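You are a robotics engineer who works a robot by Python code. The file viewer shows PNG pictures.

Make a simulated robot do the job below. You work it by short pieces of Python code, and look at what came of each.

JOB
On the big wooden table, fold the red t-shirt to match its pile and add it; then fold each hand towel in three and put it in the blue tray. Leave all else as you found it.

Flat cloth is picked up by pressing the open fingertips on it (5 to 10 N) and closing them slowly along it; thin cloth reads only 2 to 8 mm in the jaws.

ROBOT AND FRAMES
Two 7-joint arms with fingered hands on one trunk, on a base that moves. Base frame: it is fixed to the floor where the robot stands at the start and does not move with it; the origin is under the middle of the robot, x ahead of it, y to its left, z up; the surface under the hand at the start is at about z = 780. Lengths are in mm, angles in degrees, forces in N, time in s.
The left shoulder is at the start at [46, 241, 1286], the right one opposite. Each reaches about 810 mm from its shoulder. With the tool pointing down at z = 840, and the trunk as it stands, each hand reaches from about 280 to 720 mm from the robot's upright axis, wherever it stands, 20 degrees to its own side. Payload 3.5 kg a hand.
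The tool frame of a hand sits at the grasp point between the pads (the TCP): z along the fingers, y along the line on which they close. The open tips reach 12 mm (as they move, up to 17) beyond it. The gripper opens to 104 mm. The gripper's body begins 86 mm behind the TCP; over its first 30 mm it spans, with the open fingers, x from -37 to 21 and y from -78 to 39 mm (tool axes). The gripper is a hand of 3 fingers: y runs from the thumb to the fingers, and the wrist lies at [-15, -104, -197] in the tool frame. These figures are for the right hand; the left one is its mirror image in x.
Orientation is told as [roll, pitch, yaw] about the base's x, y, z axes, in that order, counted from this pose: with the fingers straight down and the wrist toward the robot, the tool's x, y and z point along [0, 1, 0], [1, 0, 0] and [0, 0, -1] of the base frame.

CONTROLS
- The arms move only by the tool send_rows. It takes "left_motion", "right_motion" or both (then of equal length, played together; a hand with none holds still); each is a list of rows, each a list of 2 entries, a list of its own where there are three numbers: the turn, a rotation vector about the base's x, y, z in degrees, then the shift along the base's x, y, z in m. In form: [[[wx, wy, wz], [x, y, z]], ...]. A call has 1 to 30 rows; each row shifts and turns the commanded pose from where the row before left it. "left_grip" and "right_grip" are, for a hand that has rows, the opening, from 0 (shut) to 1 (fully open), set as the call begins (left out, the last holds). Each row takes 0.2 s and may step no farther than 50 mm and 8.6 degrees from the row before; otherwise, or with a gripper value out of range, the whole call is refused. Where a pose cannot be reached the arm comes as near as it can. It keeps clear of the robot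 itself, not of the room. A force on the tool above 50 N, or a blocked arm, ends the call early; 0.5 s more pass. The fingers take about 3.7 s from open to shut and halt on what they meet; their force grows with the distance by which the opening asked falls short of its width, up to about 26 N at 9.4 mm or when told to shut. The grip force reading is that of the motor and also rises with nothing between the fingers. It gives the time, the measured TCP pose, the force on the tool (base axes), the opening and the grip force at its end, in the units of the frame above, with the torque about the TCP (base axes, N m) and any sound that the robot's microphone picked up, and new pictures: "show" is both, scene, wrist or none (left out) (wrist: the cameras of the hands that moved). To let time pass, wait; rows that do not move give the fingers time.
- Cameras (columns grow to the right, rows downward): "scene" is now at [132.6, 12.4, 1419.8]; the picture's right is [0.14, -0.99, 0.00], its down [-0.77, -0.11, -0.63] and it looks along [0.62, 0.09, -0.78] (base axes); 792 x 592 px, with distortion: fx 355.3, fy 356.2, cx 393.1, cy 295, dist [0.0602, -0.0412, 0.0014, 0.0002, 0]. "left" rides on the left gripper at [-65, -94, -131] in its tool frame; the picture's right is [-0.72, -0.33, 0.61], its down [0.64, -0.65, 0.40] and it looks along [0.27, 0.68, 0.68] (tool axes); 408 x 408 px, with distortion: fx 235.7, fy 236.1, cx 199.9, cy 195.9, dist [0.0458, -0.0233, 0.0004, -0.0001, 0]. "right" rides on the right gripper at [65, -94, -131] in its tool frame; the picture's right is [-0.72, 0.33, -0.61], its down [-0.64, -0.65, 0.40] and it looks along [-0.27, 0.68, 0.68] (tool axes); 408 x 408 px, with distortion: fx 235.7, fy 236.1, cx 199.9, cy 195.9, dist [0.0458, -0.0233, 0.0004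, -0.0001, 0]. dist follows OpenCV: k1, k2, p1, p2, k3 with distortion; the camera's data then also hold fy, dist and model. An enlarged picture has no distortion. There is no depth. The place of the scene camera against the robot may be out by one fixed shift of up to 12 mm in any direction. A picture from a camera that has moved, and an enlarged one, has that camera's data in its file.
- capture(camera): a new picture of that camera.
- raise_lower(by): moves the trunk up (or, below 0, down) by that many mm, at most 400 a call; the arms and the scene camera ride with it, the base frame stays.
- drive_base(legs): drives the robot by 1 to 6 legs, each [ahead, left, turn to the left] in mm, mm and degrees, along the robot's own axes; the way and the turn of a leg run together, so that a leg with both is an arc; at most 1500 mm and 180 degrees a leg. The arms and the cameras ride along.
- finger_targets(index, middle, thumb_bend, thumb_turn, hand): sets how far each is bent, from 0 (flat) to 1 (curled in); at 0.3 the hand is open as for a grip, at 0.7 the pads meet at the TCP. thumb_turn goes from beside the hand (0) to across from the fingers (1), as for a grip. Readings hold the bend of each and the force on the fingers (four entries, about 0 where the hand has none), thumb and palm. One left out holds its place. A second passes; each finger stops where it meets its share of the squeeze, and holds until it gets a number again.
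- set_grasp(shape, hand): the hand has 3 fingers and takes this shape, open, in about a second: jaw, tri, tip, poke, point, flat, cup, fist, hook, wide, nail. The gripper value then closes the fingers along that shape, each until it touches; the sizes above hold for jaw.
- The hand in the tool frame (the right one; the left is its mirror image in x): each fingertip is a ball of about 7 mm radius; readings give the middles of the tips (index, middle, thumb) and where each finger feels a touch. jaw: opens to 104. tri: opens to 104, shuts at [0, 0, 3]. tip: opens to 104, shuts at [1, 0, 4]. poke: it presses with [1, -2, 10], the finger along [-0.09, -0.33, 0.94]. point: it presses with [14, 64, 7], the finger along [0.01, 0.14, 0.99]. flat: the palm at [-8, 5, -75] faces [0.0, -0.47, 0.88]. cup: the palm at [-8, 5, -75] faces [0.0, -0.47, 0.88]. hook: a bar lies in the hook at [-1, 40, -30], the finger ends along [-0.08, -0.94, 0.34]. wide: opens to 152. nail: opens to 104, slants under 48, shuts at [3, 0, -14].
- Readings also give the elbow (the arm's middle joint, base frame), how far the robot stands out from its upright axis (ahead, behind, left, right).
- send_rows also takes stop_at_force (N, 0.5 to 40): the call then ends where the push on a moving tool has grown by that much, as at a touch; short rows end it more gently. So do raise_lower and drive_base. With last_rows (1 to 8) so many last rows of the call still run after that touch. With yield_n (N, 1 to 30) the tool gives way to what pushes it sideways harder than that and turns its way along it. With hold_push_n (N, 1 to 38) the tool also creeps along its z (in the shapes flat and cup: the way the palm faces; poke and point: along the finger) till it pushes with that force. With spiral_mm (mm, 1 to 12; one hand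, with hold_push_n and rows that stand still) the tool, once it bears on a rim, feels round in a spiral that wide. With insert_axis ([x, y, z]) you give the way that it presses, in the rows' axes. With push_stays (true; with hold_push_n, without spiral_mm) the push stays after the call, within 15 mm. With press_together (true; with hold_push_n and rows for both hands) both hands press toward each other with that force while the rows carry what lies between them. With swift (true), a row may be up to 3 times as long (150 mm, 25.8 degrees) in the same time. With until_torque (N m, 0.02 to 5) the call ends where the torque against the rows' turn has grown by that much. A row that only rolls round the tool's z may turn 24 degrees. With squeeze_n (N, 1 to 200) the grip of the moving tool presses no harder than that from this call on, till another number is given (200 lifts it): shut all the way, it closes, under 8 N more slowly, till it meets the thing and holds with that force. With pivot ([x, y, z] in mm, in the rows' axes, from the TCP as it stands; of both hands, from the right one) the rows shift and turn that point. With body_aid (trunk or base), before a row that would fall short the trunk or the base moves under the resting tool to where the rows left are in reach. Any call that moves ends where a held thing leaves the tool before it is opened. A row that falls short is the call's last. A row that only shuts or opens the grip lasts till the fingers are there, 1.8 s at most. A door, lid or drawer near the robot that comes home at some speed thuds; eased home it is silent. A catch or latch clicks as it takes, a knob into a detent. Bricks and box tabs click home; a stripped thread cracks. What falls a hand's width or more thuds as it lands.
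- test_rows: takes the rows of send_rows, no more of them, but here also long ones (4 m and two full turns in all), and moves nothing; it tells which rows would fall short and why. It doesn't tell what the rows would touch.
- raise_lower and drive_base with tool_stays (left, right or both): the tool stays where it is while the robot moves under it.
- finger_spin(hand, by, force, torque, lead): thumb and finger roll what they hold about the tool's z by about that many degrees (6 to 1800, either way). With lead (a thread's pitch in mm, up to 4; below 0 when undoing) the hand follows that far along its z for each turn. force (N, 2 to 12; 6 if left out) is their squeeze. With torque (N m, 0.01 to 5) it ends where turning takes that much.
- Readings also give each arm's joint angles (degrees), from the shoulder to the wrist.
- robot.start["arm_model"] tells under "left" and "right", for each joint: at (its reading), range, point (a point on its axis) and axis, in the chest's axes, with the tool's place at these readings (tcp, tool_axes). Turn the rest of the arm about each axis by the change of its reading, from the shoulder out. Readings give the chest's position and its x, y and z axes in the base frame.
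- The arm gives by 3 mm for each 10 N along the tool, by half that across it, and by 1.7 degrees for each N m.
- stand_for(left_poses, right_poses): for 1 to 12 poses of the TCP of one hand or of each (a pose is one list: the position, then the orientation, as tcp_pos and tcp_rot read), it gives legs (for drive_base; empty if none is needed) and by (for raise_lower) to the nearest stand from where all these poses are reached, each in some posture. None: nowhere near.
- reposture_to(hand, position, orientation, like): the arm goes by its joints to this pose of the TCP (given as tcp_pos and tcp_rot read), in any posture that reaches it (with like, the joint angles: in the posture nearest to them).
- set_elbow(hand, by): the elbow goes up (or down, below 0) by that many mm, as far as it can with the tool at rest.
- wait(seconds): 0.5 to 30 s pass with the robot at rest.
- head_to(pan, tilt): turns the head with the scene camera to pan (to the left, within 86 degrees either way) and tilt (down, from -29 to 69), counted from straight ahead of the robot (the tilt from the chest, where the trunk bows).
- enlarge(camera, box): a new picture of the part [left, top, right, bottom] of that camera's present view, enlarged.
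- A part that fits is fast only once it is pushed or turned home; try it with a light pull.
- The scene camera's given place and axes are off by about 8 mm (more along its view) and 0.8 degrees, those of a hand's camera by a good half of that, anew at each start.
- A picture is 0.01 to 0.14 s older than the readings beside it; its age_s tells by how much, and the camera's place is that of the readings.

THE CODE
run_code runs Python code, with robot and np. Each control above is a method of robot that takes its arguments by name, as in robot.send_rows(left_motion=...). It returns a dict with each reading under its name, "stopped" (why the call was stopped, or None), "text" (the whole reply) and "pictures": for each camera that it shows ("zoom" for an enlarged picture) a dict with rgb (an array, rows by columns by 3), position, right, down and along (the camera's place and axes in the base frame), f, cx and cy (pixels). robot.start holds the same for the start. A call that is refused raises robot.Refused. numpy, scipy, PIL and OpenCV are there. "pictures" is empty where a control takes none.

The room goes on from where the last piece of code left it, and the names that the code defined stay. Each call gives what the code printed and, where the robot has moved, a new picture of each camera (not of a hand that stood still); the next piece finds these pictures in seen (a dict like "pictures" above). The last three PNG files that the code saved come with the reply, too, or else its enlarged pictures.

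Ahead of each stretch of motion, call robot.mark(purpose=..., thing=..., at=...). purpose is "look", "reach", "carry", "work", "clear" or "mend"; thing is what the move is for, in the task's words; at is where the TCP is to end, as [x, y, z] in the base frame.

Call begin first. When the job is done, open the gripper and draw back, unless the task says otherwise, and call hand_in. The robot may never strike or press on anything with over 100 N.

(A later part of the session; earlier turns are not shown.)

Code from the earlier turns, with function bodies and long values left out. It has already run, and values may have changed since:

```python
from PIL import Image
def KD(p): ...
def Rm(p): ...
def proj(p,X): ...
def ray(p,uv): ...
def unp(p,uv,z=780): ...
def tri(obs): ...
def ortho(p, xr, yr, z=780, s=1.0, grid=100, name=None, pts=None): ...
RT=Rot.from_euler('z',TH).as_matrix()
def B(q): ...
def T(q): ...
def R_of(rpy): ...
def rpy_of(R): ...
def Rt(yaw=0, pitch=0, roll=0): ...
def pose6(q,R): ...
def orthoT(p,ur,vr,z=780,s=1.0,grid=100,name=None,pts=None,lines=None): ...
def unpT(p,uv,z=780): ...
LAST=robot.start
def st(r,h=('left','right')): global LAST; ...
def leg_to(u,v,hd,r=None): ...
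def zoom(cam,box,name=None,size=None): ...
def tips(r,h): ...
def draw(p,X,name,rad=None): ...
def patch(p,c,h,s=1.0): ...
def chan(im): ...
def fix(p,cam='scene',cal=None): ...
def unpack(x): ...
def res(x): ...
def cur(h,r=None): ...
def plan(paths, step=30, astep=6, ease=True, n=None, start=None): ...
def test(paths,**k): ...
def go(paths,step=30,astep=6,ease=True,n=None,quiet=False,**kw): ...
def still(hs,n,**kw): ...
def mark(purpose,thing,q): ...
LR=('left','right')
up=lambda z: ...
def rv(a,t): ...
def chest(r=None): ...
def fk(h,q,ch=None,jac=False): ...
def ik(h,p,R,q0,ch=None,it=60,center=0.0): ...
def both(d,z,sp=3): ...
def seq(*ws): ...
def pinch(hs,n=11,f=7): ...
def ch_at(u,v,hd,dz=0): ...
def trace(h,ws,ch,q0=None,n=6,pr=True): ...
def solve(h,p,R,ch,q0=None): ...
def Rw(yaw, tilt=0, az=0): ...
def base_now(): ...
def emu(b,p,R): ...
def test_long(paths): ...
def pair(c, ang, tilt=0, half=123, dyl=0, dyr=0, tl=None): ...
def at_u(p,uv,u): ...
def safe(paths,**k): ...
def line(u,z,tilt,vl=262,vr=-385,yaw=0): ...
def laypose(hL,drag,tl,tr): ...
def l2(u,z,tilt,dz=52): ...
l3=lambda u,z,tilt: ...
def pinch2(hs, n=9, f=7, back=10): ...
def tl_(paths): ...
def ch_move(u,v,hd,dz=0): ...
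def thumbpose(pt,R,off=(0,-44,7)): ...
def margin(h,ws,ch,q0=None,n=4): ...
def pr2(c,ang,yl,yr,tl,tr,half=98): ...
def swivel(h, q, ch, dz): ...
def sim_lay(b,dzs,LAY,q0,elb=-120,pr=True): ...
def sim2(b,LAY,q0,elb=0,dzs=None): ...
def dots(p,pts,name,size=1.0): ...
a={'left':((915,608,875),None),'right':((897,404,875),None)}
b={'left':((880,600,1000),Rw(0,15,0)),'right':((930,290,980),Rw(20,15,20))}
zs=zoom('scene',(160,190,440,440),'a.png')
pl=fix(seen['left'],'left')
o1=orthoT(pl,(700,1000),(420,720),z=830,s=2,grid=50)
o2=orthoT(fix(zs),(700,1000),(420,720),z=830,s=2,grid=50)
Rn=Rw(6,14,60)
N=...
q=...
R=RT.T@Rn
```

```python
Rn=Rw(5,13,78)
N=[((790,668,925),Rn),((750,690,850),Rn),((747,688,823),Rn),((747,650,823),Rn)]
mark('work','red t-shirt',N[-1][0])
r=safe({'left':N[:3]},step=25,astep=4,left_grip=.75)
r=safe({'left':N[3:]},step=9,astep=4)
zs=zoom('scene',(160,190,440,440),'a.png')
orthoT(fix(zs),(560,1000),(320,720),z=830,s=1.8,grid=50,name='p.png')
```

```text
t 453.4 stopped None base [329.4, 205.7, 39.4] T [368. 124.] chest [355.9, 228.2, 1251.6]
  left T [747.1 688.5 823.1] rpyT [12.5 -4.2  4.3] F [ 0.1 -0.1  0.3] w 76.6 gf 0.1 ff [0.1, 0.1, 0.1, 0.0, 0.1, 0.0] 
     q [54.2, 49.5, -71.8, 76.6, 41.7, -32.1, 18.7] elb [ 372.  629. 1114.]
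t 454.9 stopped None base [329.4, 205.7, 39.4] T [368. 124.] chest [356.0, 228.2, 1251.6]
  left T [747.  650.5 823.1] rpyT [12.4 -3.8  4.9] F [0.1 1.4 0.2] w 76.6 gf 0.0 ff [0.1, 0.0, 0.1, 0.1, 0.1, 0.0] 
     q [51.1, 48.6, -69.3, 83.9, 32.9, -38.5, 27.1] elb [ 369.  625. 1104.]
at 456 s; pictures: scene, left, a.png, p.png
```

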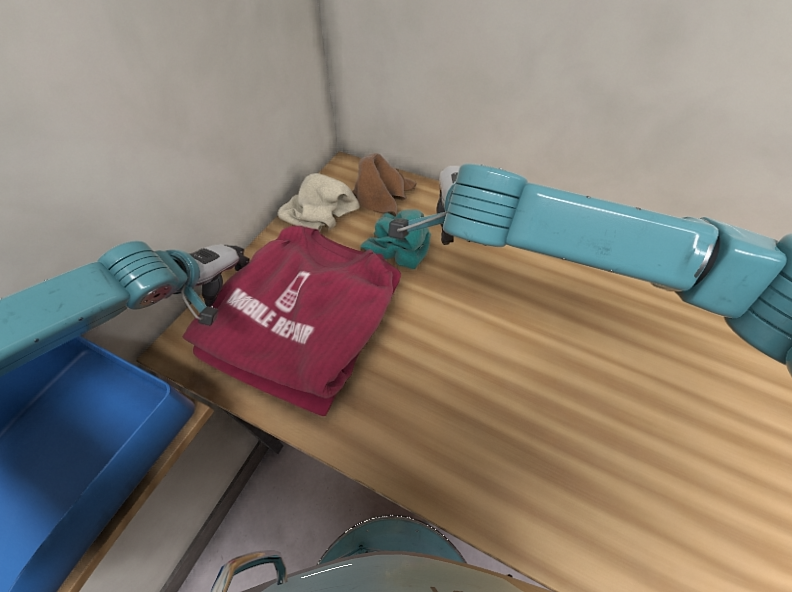

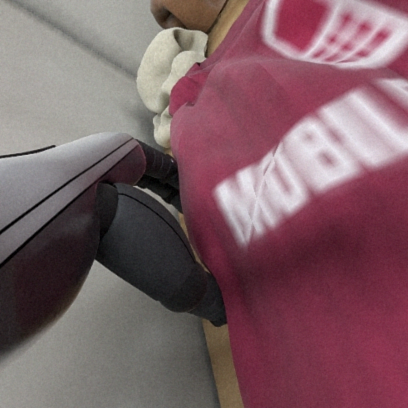

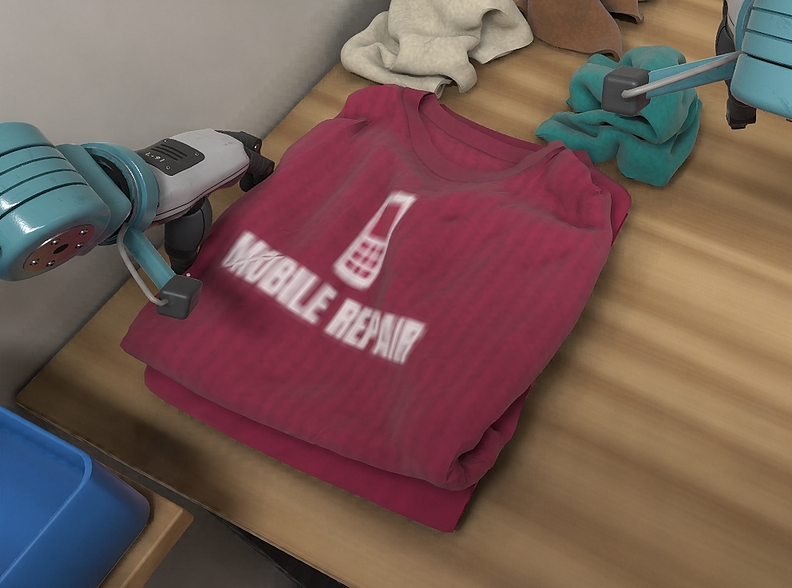

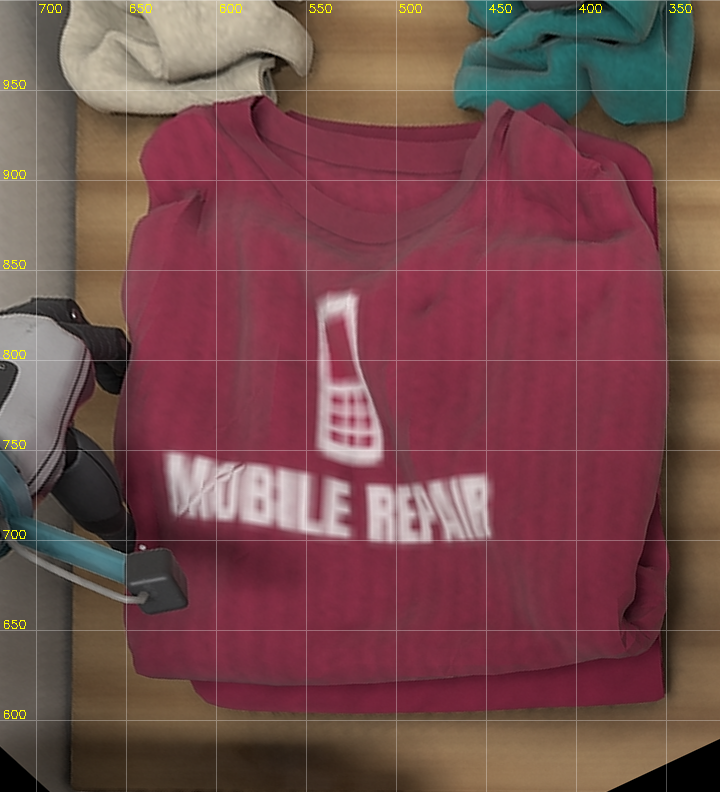

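```python
pl=fix(seen['left'],'left'); ps=fix(zs)
for a,b in [((222,262),(245,247)),((240,231),(212,190))]:
    X,e=tri([(ps,a),(pl,b)]); print(T(X),e)
r=safe({'left':[((747,641,824),Rn)]},step=6)
mark('clear','red t-shirt',(830,590,980))
r=safe({'left':[((748,668,832),Rn),((770,668,890),Rn),((830,590,985),Rw(6,14,30))]},step=22,astep=4)
zs=zoom('scene',(160,190,440,440),'a.png')
orthoT(fix(zs),(560,1000),(320,720),z=835,s=1.8,grid=50,name='p.png')
```

```text
[708.97664356 608.82960579 850.5       ] [array([-0.1, -0.2]), array([0.4, 0. ])]
[729.84505538 600.60832923 869.2       ] [array([-0.3, -0.3]), array([ 0.7, -0.2])]
t 460.6 stopped None base [329.4, 205.7, 39.4] T [368. 124.] chest [356.0, 228.3, 1251.6]
  left T [746.8 640.6 824.2] rpyT [12.4 -3.8  4.9] F [-0.   1.6 -0.2] w 76.6 gf 0.1 ff [0.0, 0.1, 0.0, 0.0, 0.0, 0.1] 
     q [50.4, 48.4, -68.8, 85.8, 31.1, -40.0, 28.8] elb [ 367.  623. 1101.]
t 464.3 stopped None base [329.4, 205.7, 39.4] T [368. 124.] chest [356.0, 228.3, 1251.4]
  left T [829.8 590.1 984.7] rpyT [  5.7 -12.3   4.9] F [-0.5  0.7 -0.2] w 77.5 gf 0.1 ff [0.0, 0.1, 0.0, 0.1, 0.1, 0.0] 
     q [65.2, 44.9, -64.3, 93.8, 42.0, -51.9, 29.6] elb [ 413.  631. 1144.]
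at 464 s; pictures: scene, left, a.png, p.png
```

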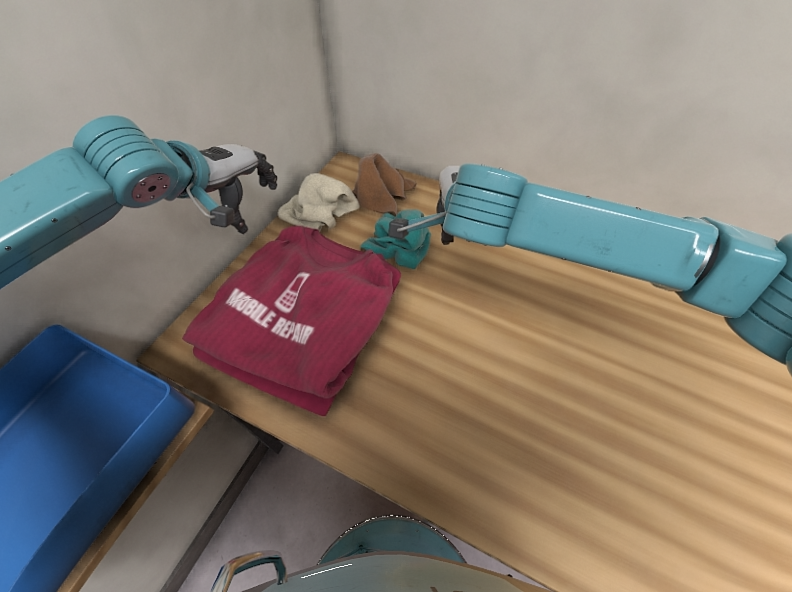

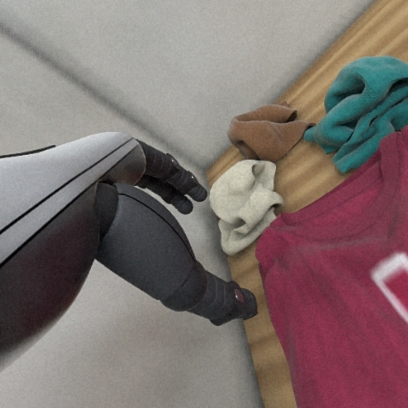

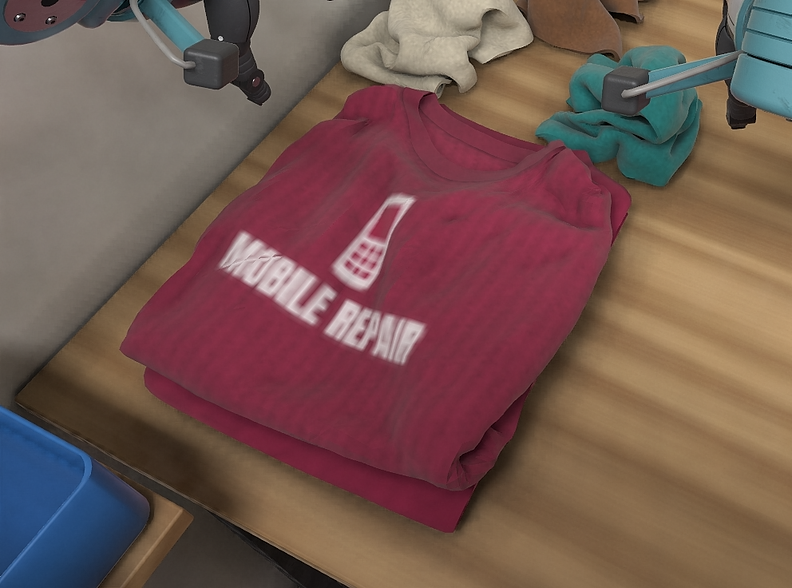

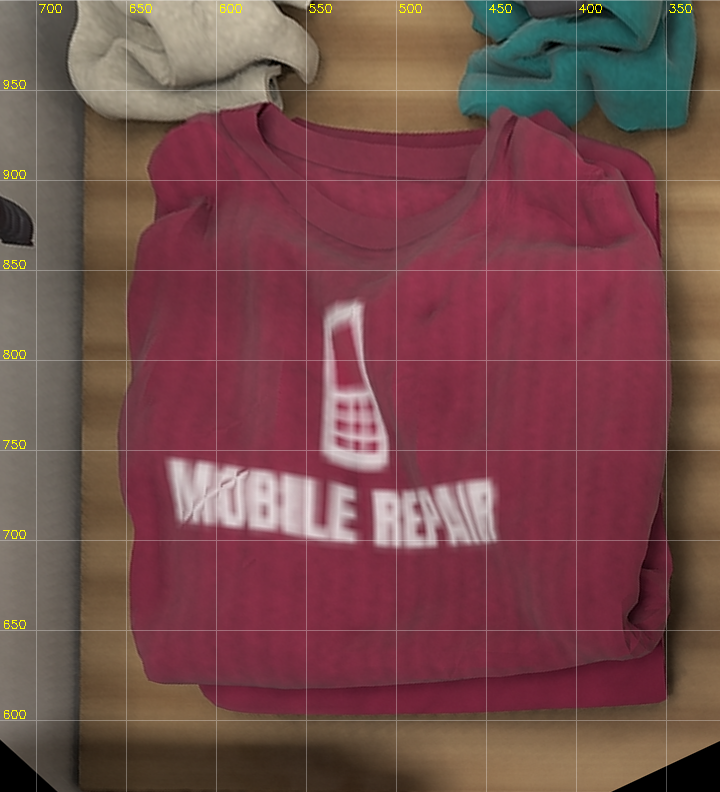

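```python
zl=zoom('left',(240,120,408,408),'b.png',size=2.0)
pl=fix(seen['left'],'left'); ps=fix(zs)
for a,b in [((391,193),(371,272)),((414,196),(403,252))]:
    X,e=tri([(ps,a),(pl,b)]); print(T(X),e)
ims=[]
for z in (835,850,865):
    o1=orthoT(pl,(700,960),(420,680),z=z,s=1.7,grid=50); o2=orthoT(ps,(700,960),(420,680),z=z,s=1.7,grid=50)
    ims.append(np.vstack([o1,o2]))
Image.fromarray(np.hstack(ims)).save('o.png')
```

```text
[824.4051257  535.50876625 842.5       ] [array([ 0.1, -0.2]), array([0.1, 0.2])]
[819.46769831 506.362895   859.7       ] [array([ 0.1, -0.2]), array([0.1, 0.2])]
at 464 s; pictures: b.png, o.png
```

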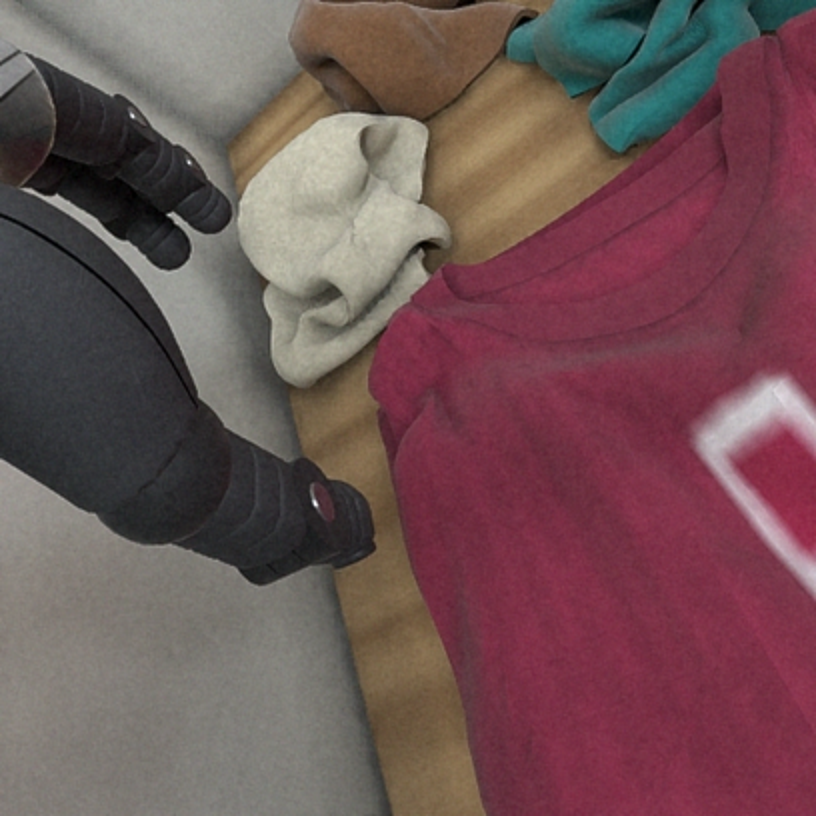

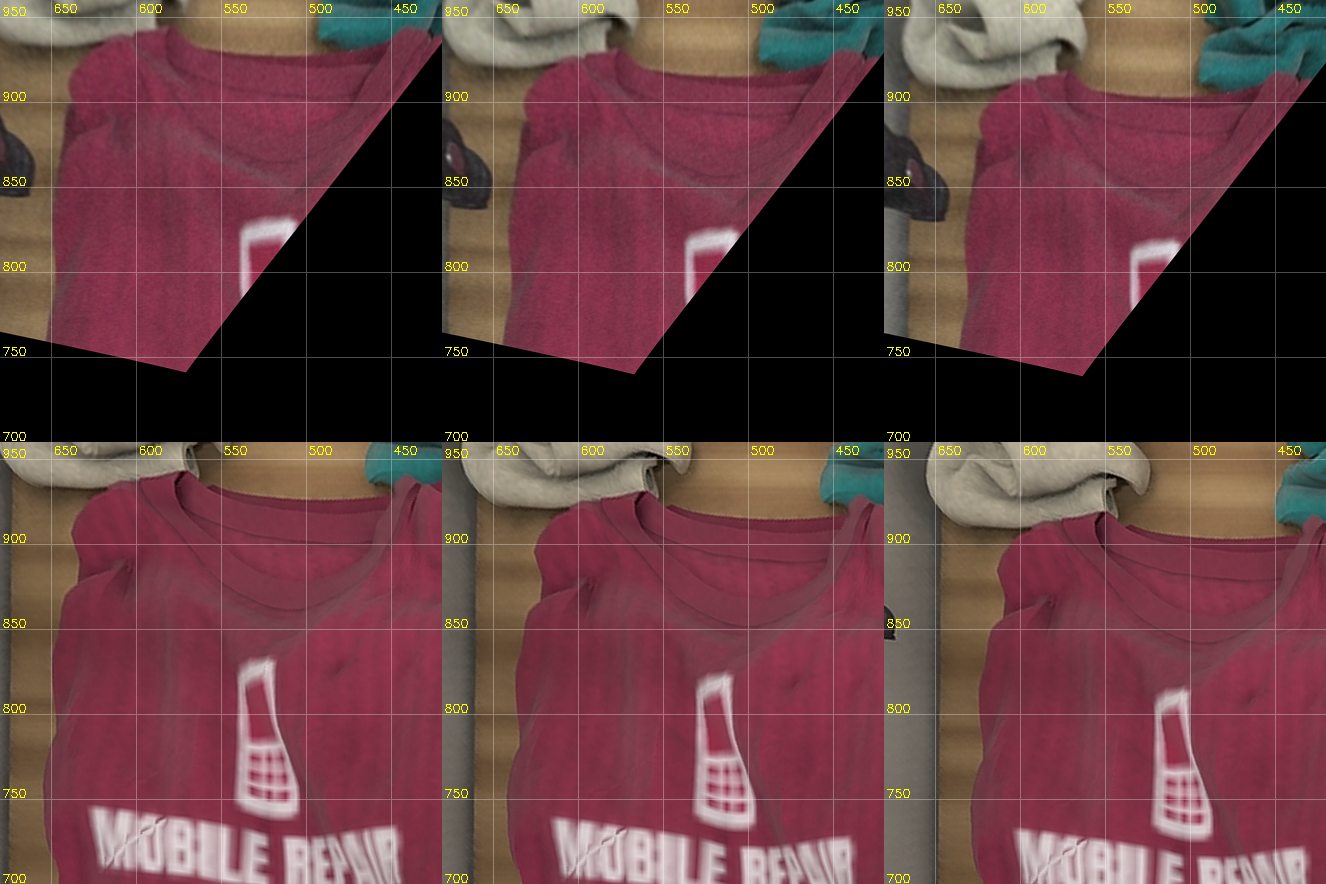

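```python
a={'left':((765,597,910),Rw(8,6,30)),'right':((815,415,915),Rw(22,6,22))}
b={'left':((750,598,826),Rw(8,3,60)),'right':((795,432,826),Rw(22,2,22))}
print(tl_(seq(a,b)))
for h in LR: trace(h,[a[h],b[h]],chest())
mark('work','red t-shirt',(772,515,826))
r=safe(seq(a,b),step=22,astep=4,left_grip=.6,right_grip=.6)
zs=zoom('scene',(160,190,440,440),'a.png')
```

```text
every row is in reach
    left [765 597 910] err 0 q [ 56.  51. -65.  97.  43. -49.  32.] elb [ 368.  636. 1127.]
    left [750 598 826] err 0 q [ 49.  47. -66.  88.  39. -42.  30.] elb [ 372.  620. 1096.]
    right [815 415 915] err 0 q [ 65.  -1. -81.  79.  16. -86.  82.] elb [ 744.   77. 1103.]
    right [795 432 826] err 0 q [ 57.  -9. -82.  61.  12. -74.  81.] elb [ 700.  101. 1072.]
t 467.8 stopped None base [329.4, 205.7, 39.4] T [368. 124.] chest [355.8, 227.6, 1251.9]
  left T [751.6 597.3 827.9] rpyT [ 2.4 -2.5  7.9] F [0.  0.2 5. ] w 61.4 gf 0.0 ff [0.0, 0.1, 0.0, 0.1, 0.1, 0.0] 
     q [51.2, 47.6, -69.2, 87.8, 38.9, -41.0, 32.3] elb [ 373.  622. 1102.]
  right T [794.4 431.8 827.5] rpyT [-0.1 -2.1 22.1] F [ 0.6 -0.1  3.3] w 61.4 gf 0.1 ff [0.1, 0.0, 0.0, 0.0, 0.0, 0.0] 
     q [60.6, -8.5, -87.4, 60.7, 16.5, -73.2, 84.6] elb [ 708.  104. 1084.]
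at 469 s; pictures: scene, right, left, a.png
```

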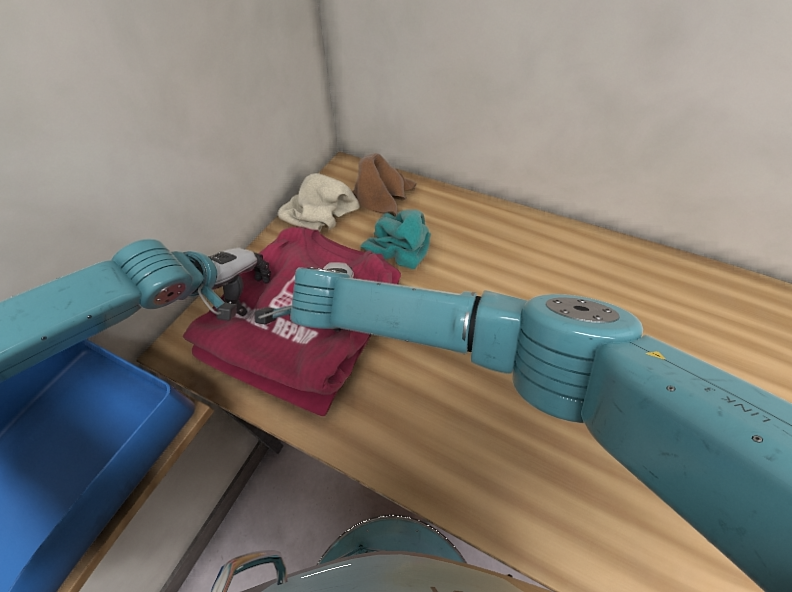

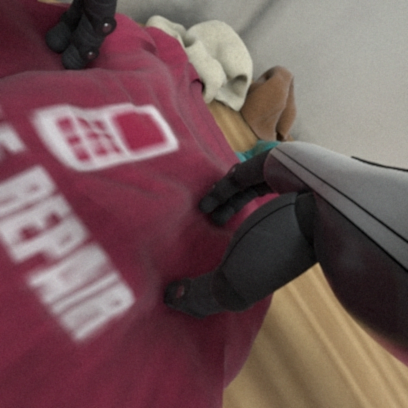

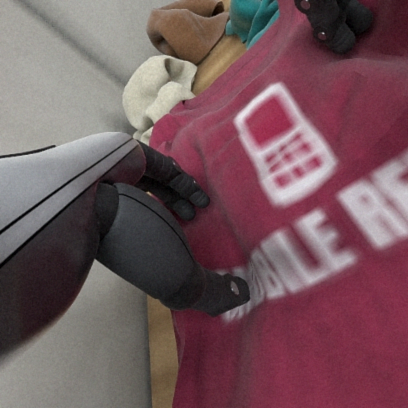

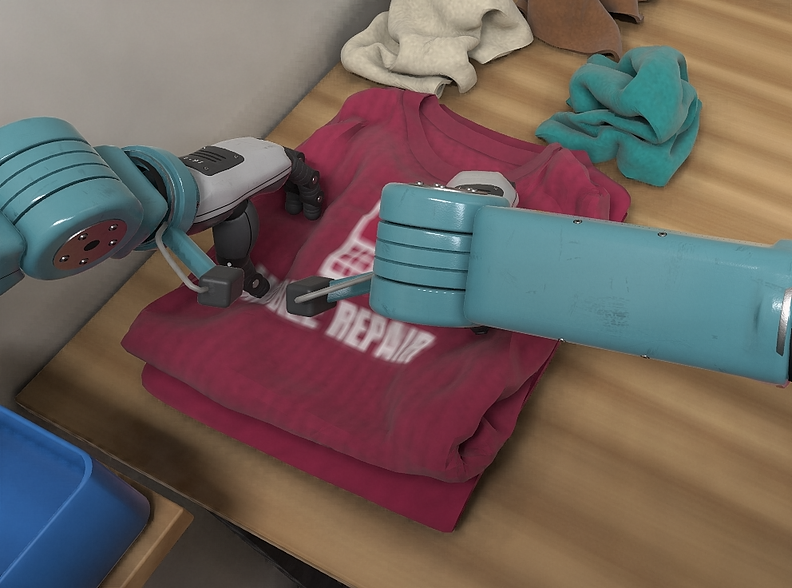

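```python
a={'left':((755,592,905),Rw(10,3,60)),'right':((790,420,905),Rw(22,2,22))}
mark('clear','red t-shirt',(772,505,905))
r=safe(seq(a),step=22,astep=4)
pl=robot.capture(camera='left')['pictures']['left']; pr=robot.capture(camera='right')['pictures']['right']
Image.fromarray(np.hstack([pl['rgb'],pr['rgb']])).resize((1632,816),Image.BICUBIC).save('w.png')
zs=zoom('scene',(160,190,440,440),'a.png')
```

```text
t 470.1 stopped None base [329.4, 205.7, 39.4] T [368. 124.] chest [356.2, 228.3, 1250.9]
  left T [753.9 592.3 903.4] rpyT [ 2.3 -1.6 10.1] F [ 0.   0.2 -0.4] w 62.0 gf 0.0 ff [0.0, 0.1, 0.1, 0.0, 0.0, 0.1] 
     q [58.1, 51.3, -67.5, 98.2, 43.5, -53.3, 35.3] elb [ 373.  637. 1131.]
  right T [790.6 419.7 903.7] rpyT [-0.1 -2.  22. ] F [-0.4  0.6 -0.6] w 63.2 gf 0.1 ff [0.1, 0.0, 0.0, 0.0, 0.0, 0.0] 
     q [68.8, -3.0, -86.6, 77.5, 24.1, -85.3, 85.9] elb [ 745.   90. 1116.]
at 470 s; pictures: scene, right, left, w.png, a.png
```

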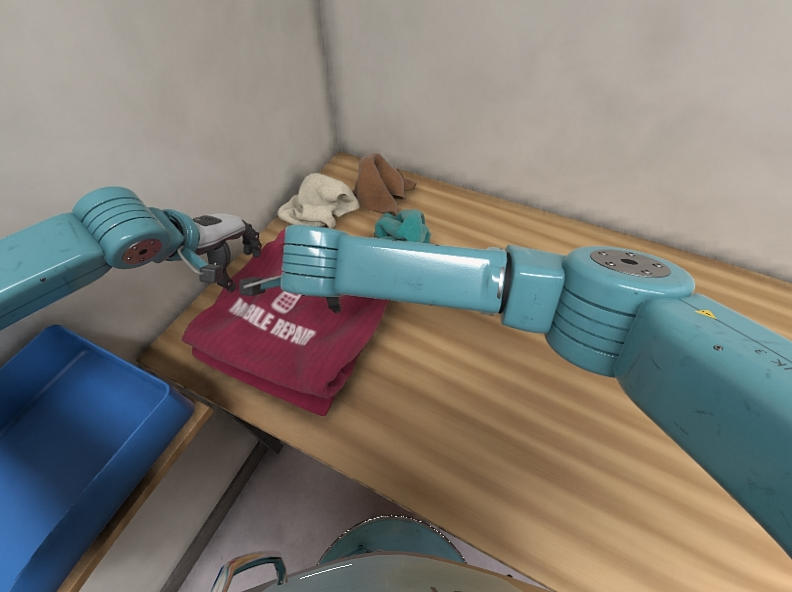

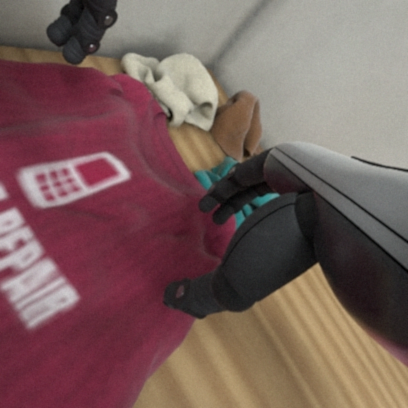

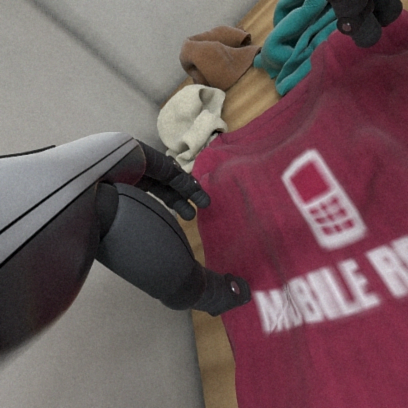

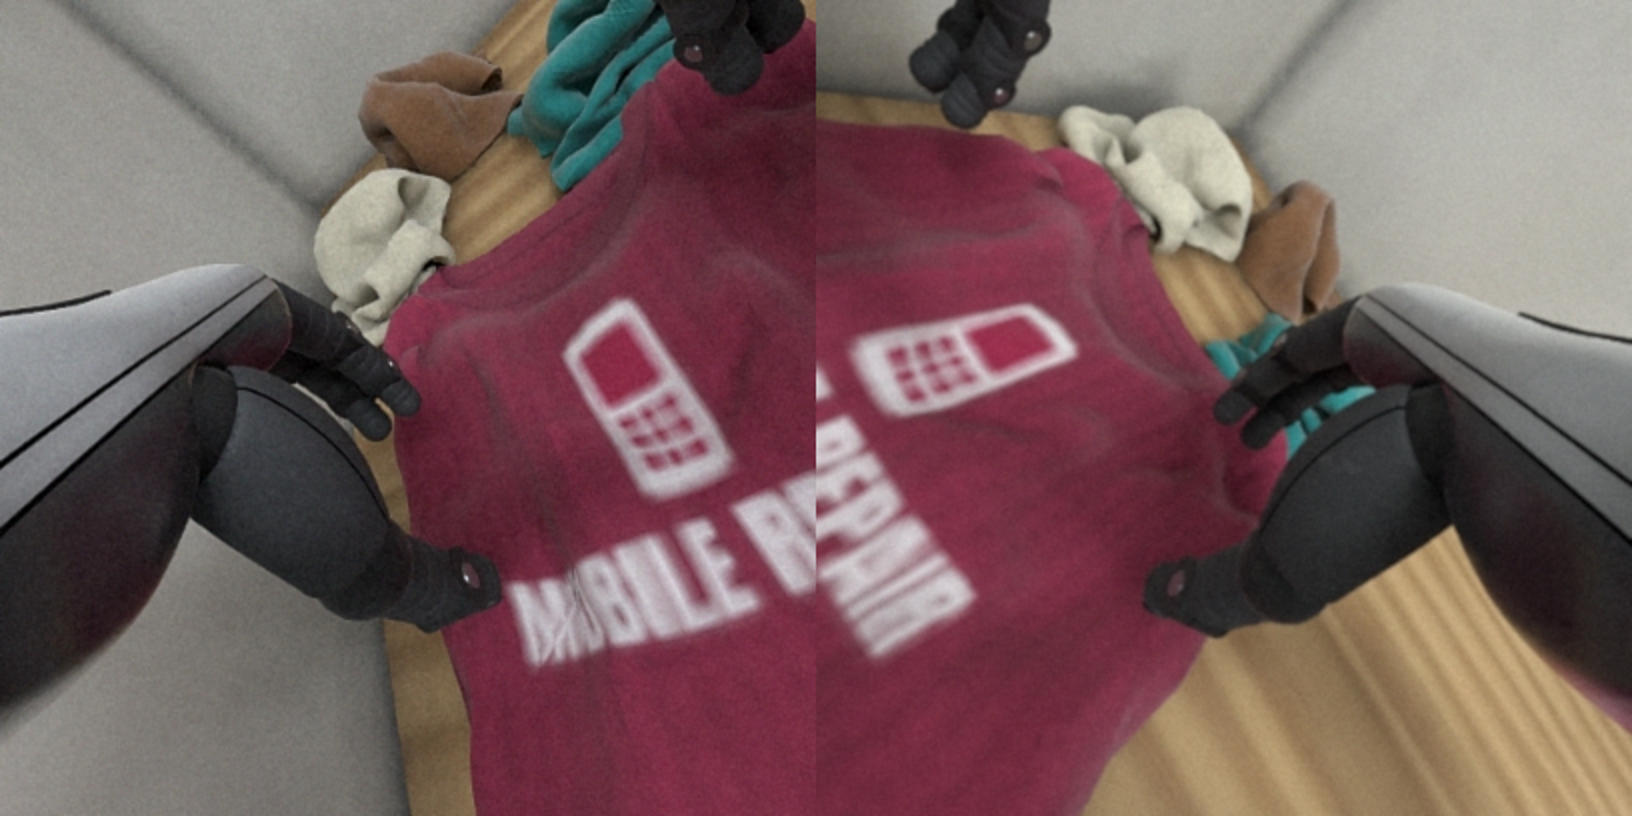

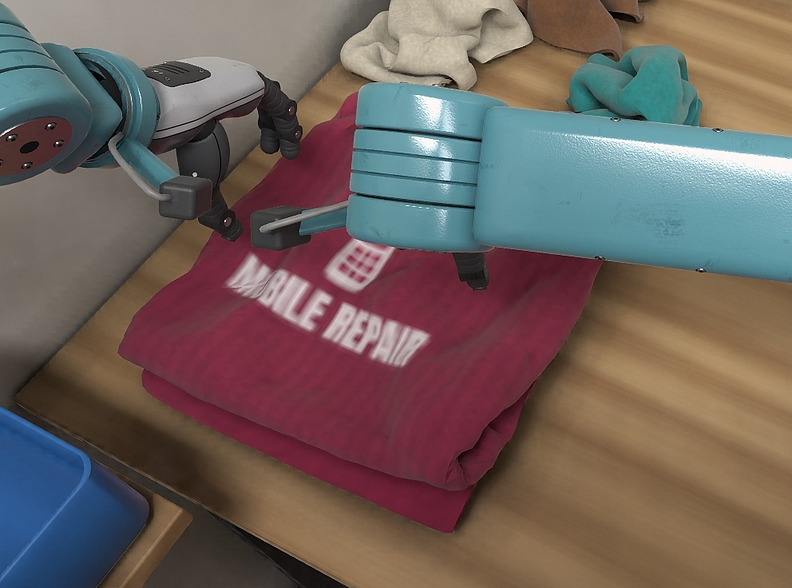

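```python
L_=fix(pl,'left'); R_=fix(pr,'right'); S_=fix(zs)
l=lambda x,y:(x/2-.25,y/2-.25); rr=lambda x,y:((x-816)/2-.25,y/2-.25)
for nm,obs in [('M up',[(S_,(250,253)),(L_,l(507,583))]),('M low',[(S_,(227,285)),(L_,l(530,667))]),('ph tl',[(L_,l(563,350)),(R_,rr(1035,304))]),('ph tr',[(L_,l(626,296)),(R_,rr(1079,350))]),('ph bl',[(L_,l(650,502)),(R_,rr(851,342)),(S_,(325,277))]),('ph br',[(L_,l(735,468)),(R_,rr(893,419)),(S_,(360,294))]),('R up',[(S_,(432,335)),(R_,rr(977,597))]),('R low',[(S_,(408,368)),(R_,rr(876,661))])]:
    X,e=tri(obs); print(nm,np.round(T(X)),e)
```

```text
M up [734. 609. 831.] [array([ 1.3, -1. ]), array([0.2, 1.5])]
M low [706. 618. 816.] [array([-0.8,  0.2]), array([ 0.2, -0.8])]
ph tl [821. 538. 835.] [array([ 0., -0.]), array([0., 0.])]
ph tr [817. 503. 849.] [array([-0.2, -0.3]), array([-0.3,  0.2])]
ph bl [739. 540. 835.] [array([-0.4,  0.3]), array([-2.1,  1.5]), array([ 0.9, -2.1])]
ph br [740. 510. 829.] [array([0.5, 0.3]), array([-1.6, -0.2]), array([ 1.3, -1. ])]
R up [727. 435. 841.] [array([ 0.8, -1. ]), array([-1.4,  0.7])]
R low [698. 437. 838.] [array([ 0.5, -0.4]), array([-0.9,  0.3])]
at 470 s; pictures: none, as the robot has not moved
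```

```python
BW=(385,170,2,0)
wl=emu(BW,(925,455,965),Rw(0,18,0)); wr=emu(BW,(780,-40,1000),Rw(15,12,0))
print(wl[0],wr[0])
mark('reach','teal hand towel',(925,455,965))
r=safe({'left':[wl],'right':[wr]},step=35,astep=5,left_grip=.45,right_grip=.6)
r=st(robot.drive_base(legs=[leg_to(*BW[:3])]))
zs=zoom('scene',(150,110,350,260),'a.png')
zl=zoom('left',(160,40,408,340),'b.png',size=2)
```

```text
[744.44262613 605.06069982 965.        ] [ 814.20524832   93.99986533 1000.        ]
Traceback (most recent call last):
  File "code121", line 5, in <module>
    r=safe({'left':[wl],'right':[wr]},step=35,astep=5,left_grip=.45,right_grip=.6)
  File "code42", line 15, in safe
    if 'every row is in reach' not in t: raise RuntimeError(t)
                                         ^^^^^^^^^^^^^^^^^^^^^
RuntimeError: right hand would fall short: row 11, 12 (row 11: joint 4 at its end (1 is at the shoulder); short by 32.0 mm and 2.0 degrees; the last pose is in reach with the trunk moved by 50.0 mm; with body_aid the robot looks for a place from which the rows are in reach)
left fingertips at the last pose, as now bent (base frame): [[618.0, 778.0, 972.0], [608.0, 791.0, 972.0], [556.0, 738.0, 950.0]]
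right fingertips at the last pose, as now bent (base frame): [[790.0, 313.0, 1004.0], [803.0, 302.0, 1004.0], [749.0, 249.0, 989.0]]
at 470 s; pictures: scene
```

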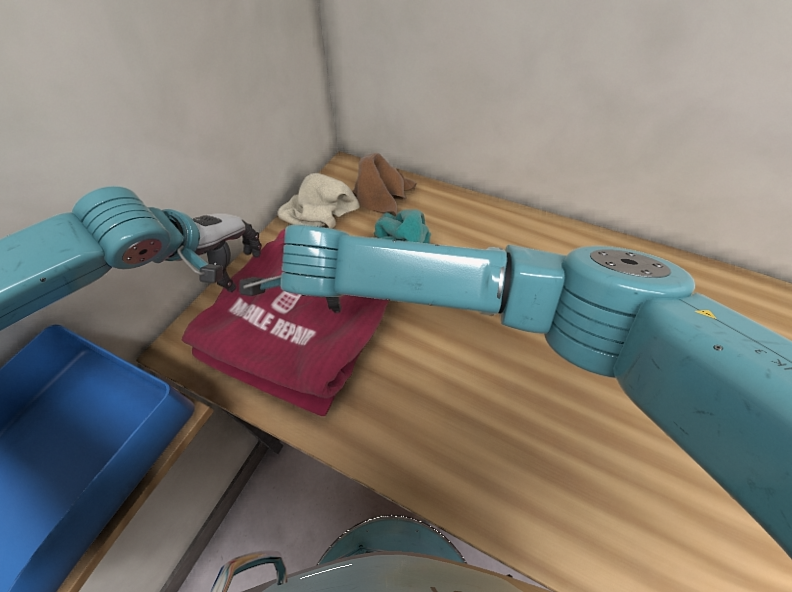

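```python
wr=emu(BW,(870,0,970),Rw(15,10,0))
r=safe({'left':[wl],'right':[wr]},step=35,astep=5,left_grip=.45,right_grip=.6)
r=st(robot.drive_base(legs=[leg_to(*BW[:3])]))
zs=zoom('scene',(150,110,350,260),'a.png')
zl=zoom('left',(160,40,408,340),'b.png',size=2)
```

```text
t 472.6 stopped None base [329.4, 205.7, 39.4] T [368. 124.] chest [356.0, 228.3, 1251.5]
  left T [744.8 604.9 963.9] rpyT [ -0.  -18.   23.9] F [-0.1 -0.1 -0.8] w 46.2 gf 0.1 ff [0.0, 0.0, 0.1, 0.0, 0.0, 0.1] 
     q [49.2, 58.2, -59.1, 114.7, 18.8, -56.9, 62.5] elb [ 327.  643. 1130.]
  right T [879.9 167.9 970.4] rpyT [-2.4 -9.7 39.3] F [-0.1  0.2 -0.3] w 63.2 gf 0.1 ff [0.0, 0.1, 0.1, 0.0, 0.1, 0.0] 
     q [72.8, 56.4, -86.0, 126.9, 27.1, -65.4, 68.4] elb [ 784. -202. 1178.]
t 474.4 stopped None base [337.3, 256.5, 15.8] T [387. 172.] chest [367.9, 263.8, 1251.5]
  left T [921.3 460.  963.7] rpyT [  0.  -18.    0.3] F [-0.1  0.2 -0.4] w 46.2 gf 0.1 ff [0.1, 0.1, 0.1, 0.0, 0.1, 0.0] 
     q [49.2, 58.2, -59.1, 114.6, 18.8, -56.9, 62.4] elb [ 554.  662. 1130.]
  right T [870.4   5.2 970.3] rpyT [-2.4 -9.7 15.7] F [-0.3 -0.1 -0.6] w 63.2 gf 0.1 ff [0.1, 0.0, 0.0, 0.1, 0.0, 0.1] 
     q [72.8, 56.4, -86.0, 126.9, 27.1, -65.6, 68.5] elb [ 635. -295. 1178.]
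at 474 s; pictures: scene, right, left, a.png, b.png
```

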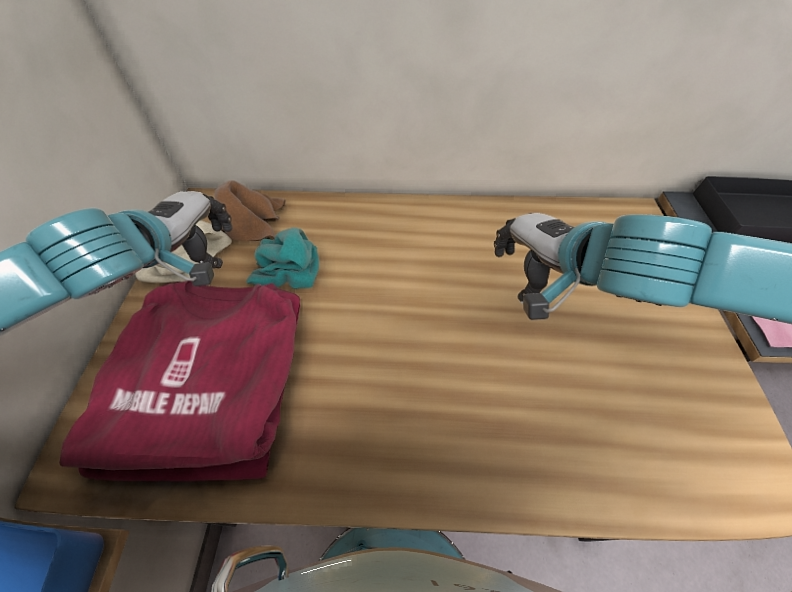

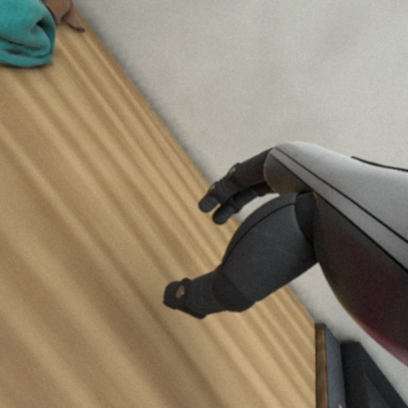

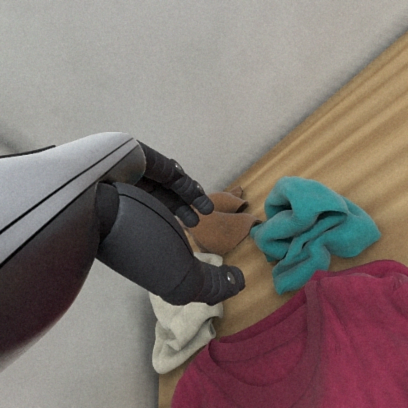

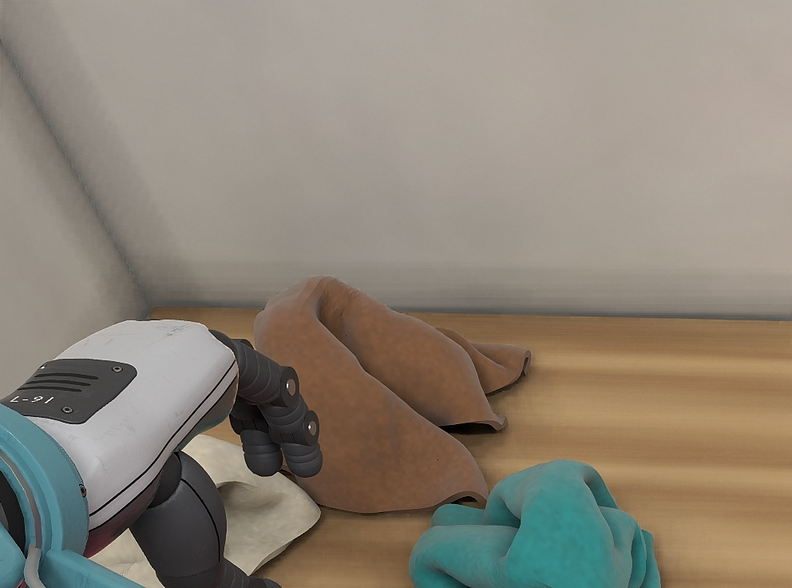

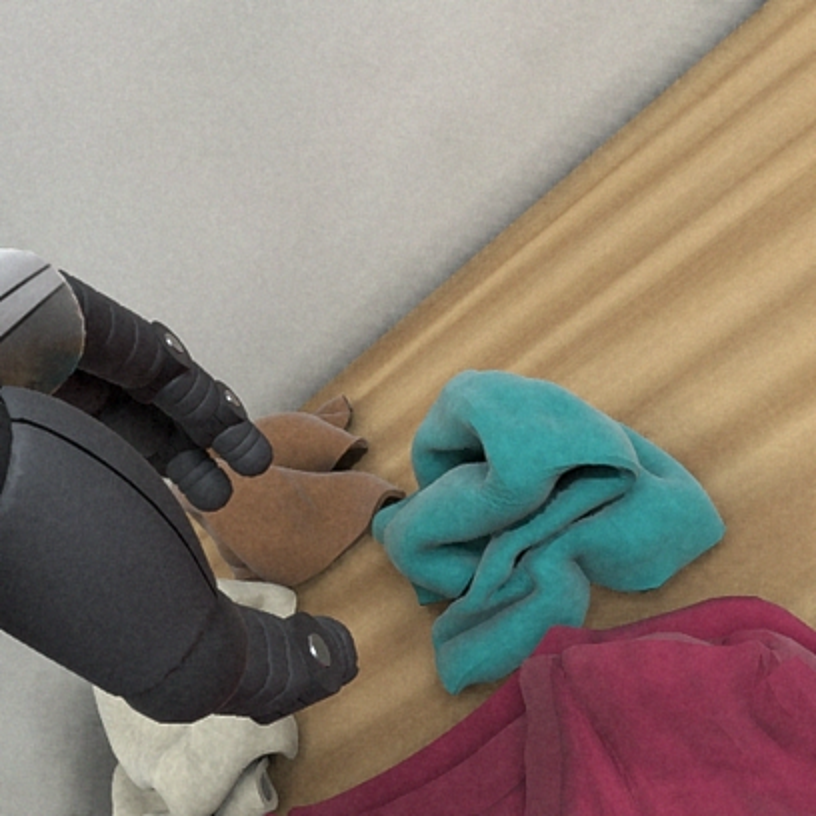

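```python
zs=zoom('scene',(230,215,340,300),'a.png')
zl=zoom('left',(240,170,390,310),'b.png',size=2.2)
zr=zoom('right',(0,0,100,100),'c.png',size=1.6)
```

```text
at 474 s; pictures: a.png, b.png, c.png
```

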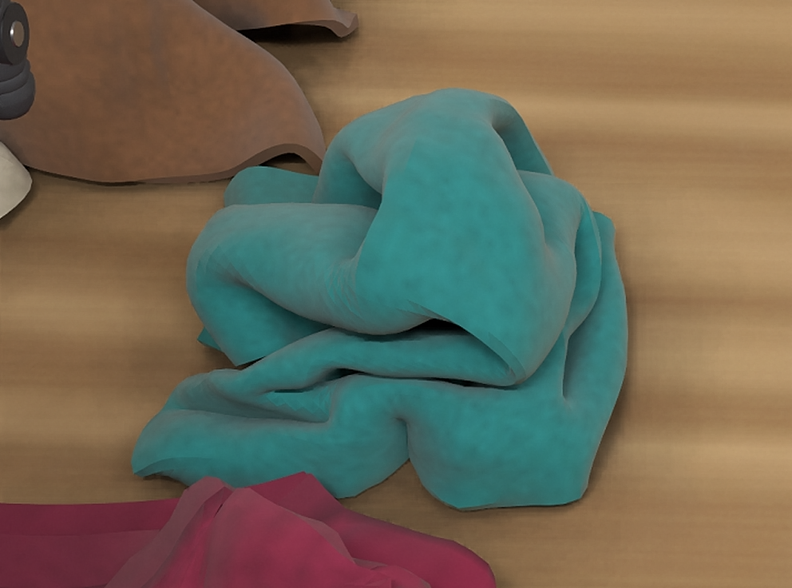

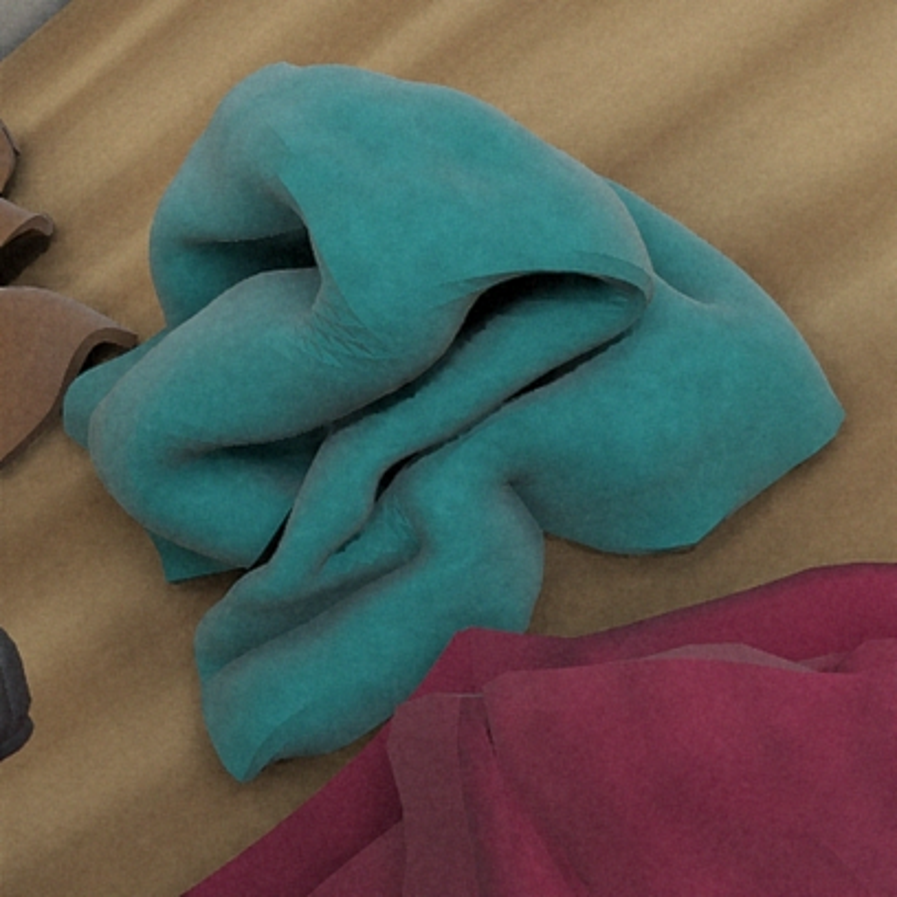

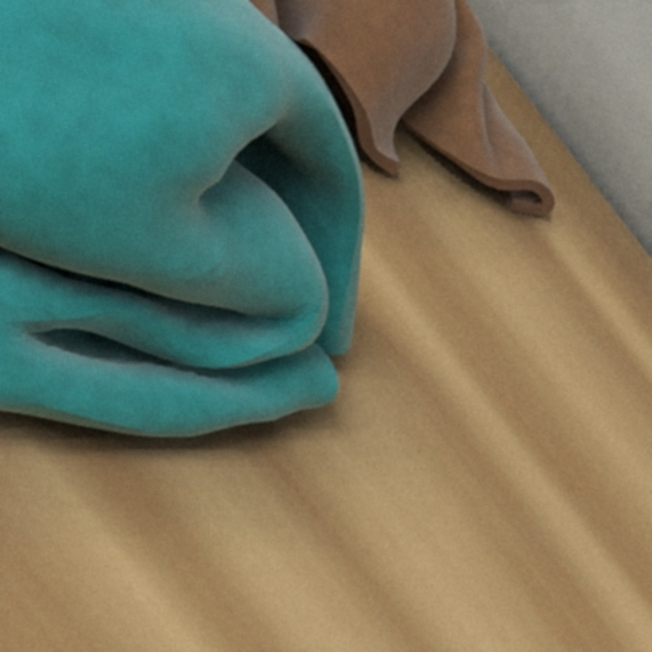

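```python
S_=fix(zs); L_=fix(zl,'left'); k=2.2
def P(x,y): return (x/k,y/k)
for nm,a,b in [('A',(134,476),P(245,780)),('B',(197,338),P(170,582)),('nr',(585,497),P(843,415)),('nm',(460,508),P(692,545)),('lobe top',(180,395),P(203,640)),('loop',(520,378),P(650,290))]:
    X,e=tri([(S_,a),(L_,b)]); print(nm,np.round(T(X)),e)
o1=orthoT(S_,(920,1150),(310,540),z=795,s=3,grid=25); o2=orthoT(L_,(920,1150),(310,540),z=795,s=3,grid=25)
Image.fromarray(np.hstack([o1,o2])).save('o.png')
```

```text
A [982. 492. 778.] [array([ 1.5, -4.3]), array([1. , 3.1])]
B [1037.  487.  778.] [array([-0.5, -2.7]), array([1.1, 1.2])]
nr [982. 355. 772.] [array([ 0.4, -3.5]), array([1.8, 2.3])]
nm [975. 392. 775.] [array([ 0.6, -3.5]), array([1.5, 2.4])]
lobe top [1012.  484.  783.] [array([-0., -8.]), array([3.1, 4.4])]
loop [991. 367. 820.] [array([-0.2, -5.9]), array([3.3, 3.3])]
at 474 s; pictures: o.png
```

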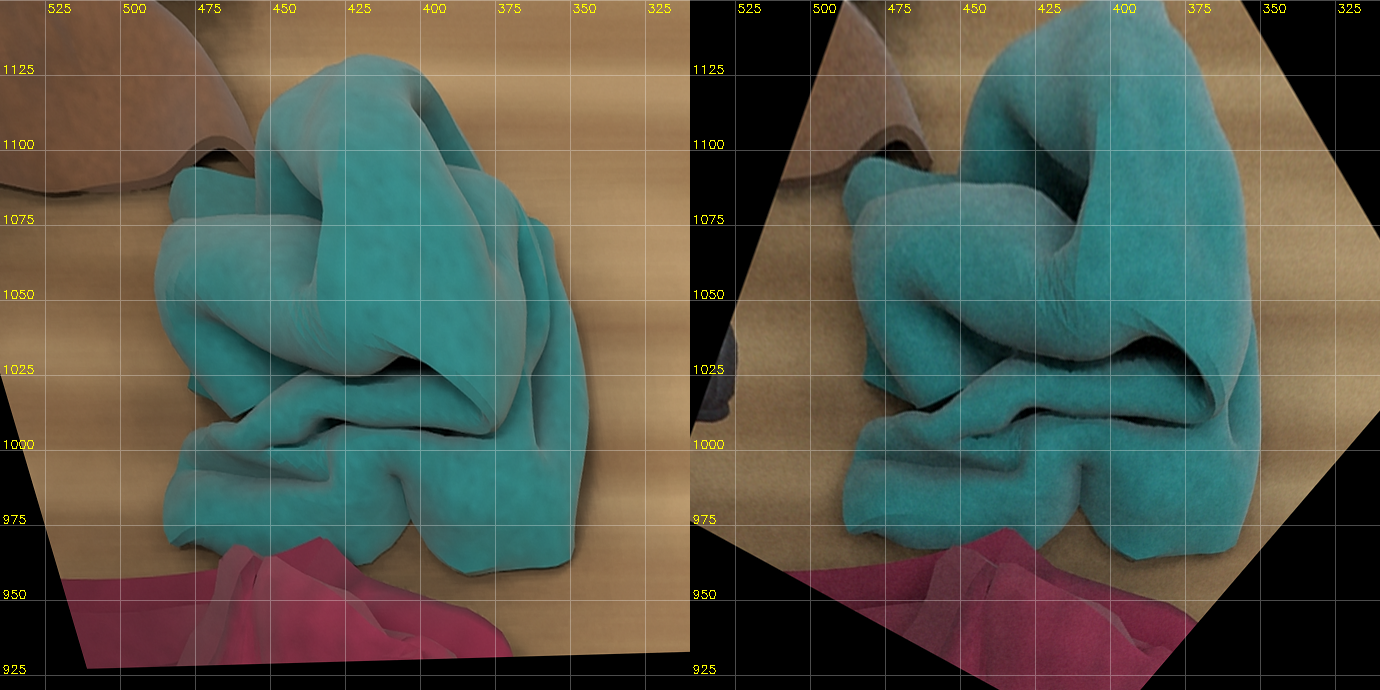

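```python
Rg=Rw(68,22,10)
W=[((958,385,885),Rg),((976,376,803),Rg)]
print(tl_({'left':W})); trace('left',W,chest())
mark('reach','teal hand towel',W[-1][0])
r=safe({'left':W},step=22,astep=7)
print(T(tips(r,'left')))
zl=zoom('left',(120,100,380,360),'b.png',size=1.8)
```

```text
every row is in reach
    left [958 385 885] err 0 q [ 43.  12. -50.  82. -17. -99. 110.] elb [ 624.  463. 1023.]
    left [976 376 803] err 0 q [ 42.   4. -48.  59. -24. -82. 116.] elb [ 623.  418. 1017.]
t 478.0 stopped None base [337.3, 256.7, 15.8] T [387. 172.] chest [367.6, 264.1, 1251.7]
  left T [975.6 376.2 803.1] rpyT [-18.8 -11.7  70. ] F [-0.1  0.   0.1] w 46.2 gf 0.0 ff [0.0, 0.0, 0.0, 0.0, 0.0, 0.1] 
     q [44.7, 5.8, -55.8, 58.4, -17.0, -84.1, 120.4] elb [ 633.  429. 1026.]
[[991.75410812 401.63636365 807.24319309]
 [977.36926041 408.14252863 801.47812816]
 [966.44040552 347.9759925  794.1974647 ]]
at 478 s; pictures: scene, left, b.png
```

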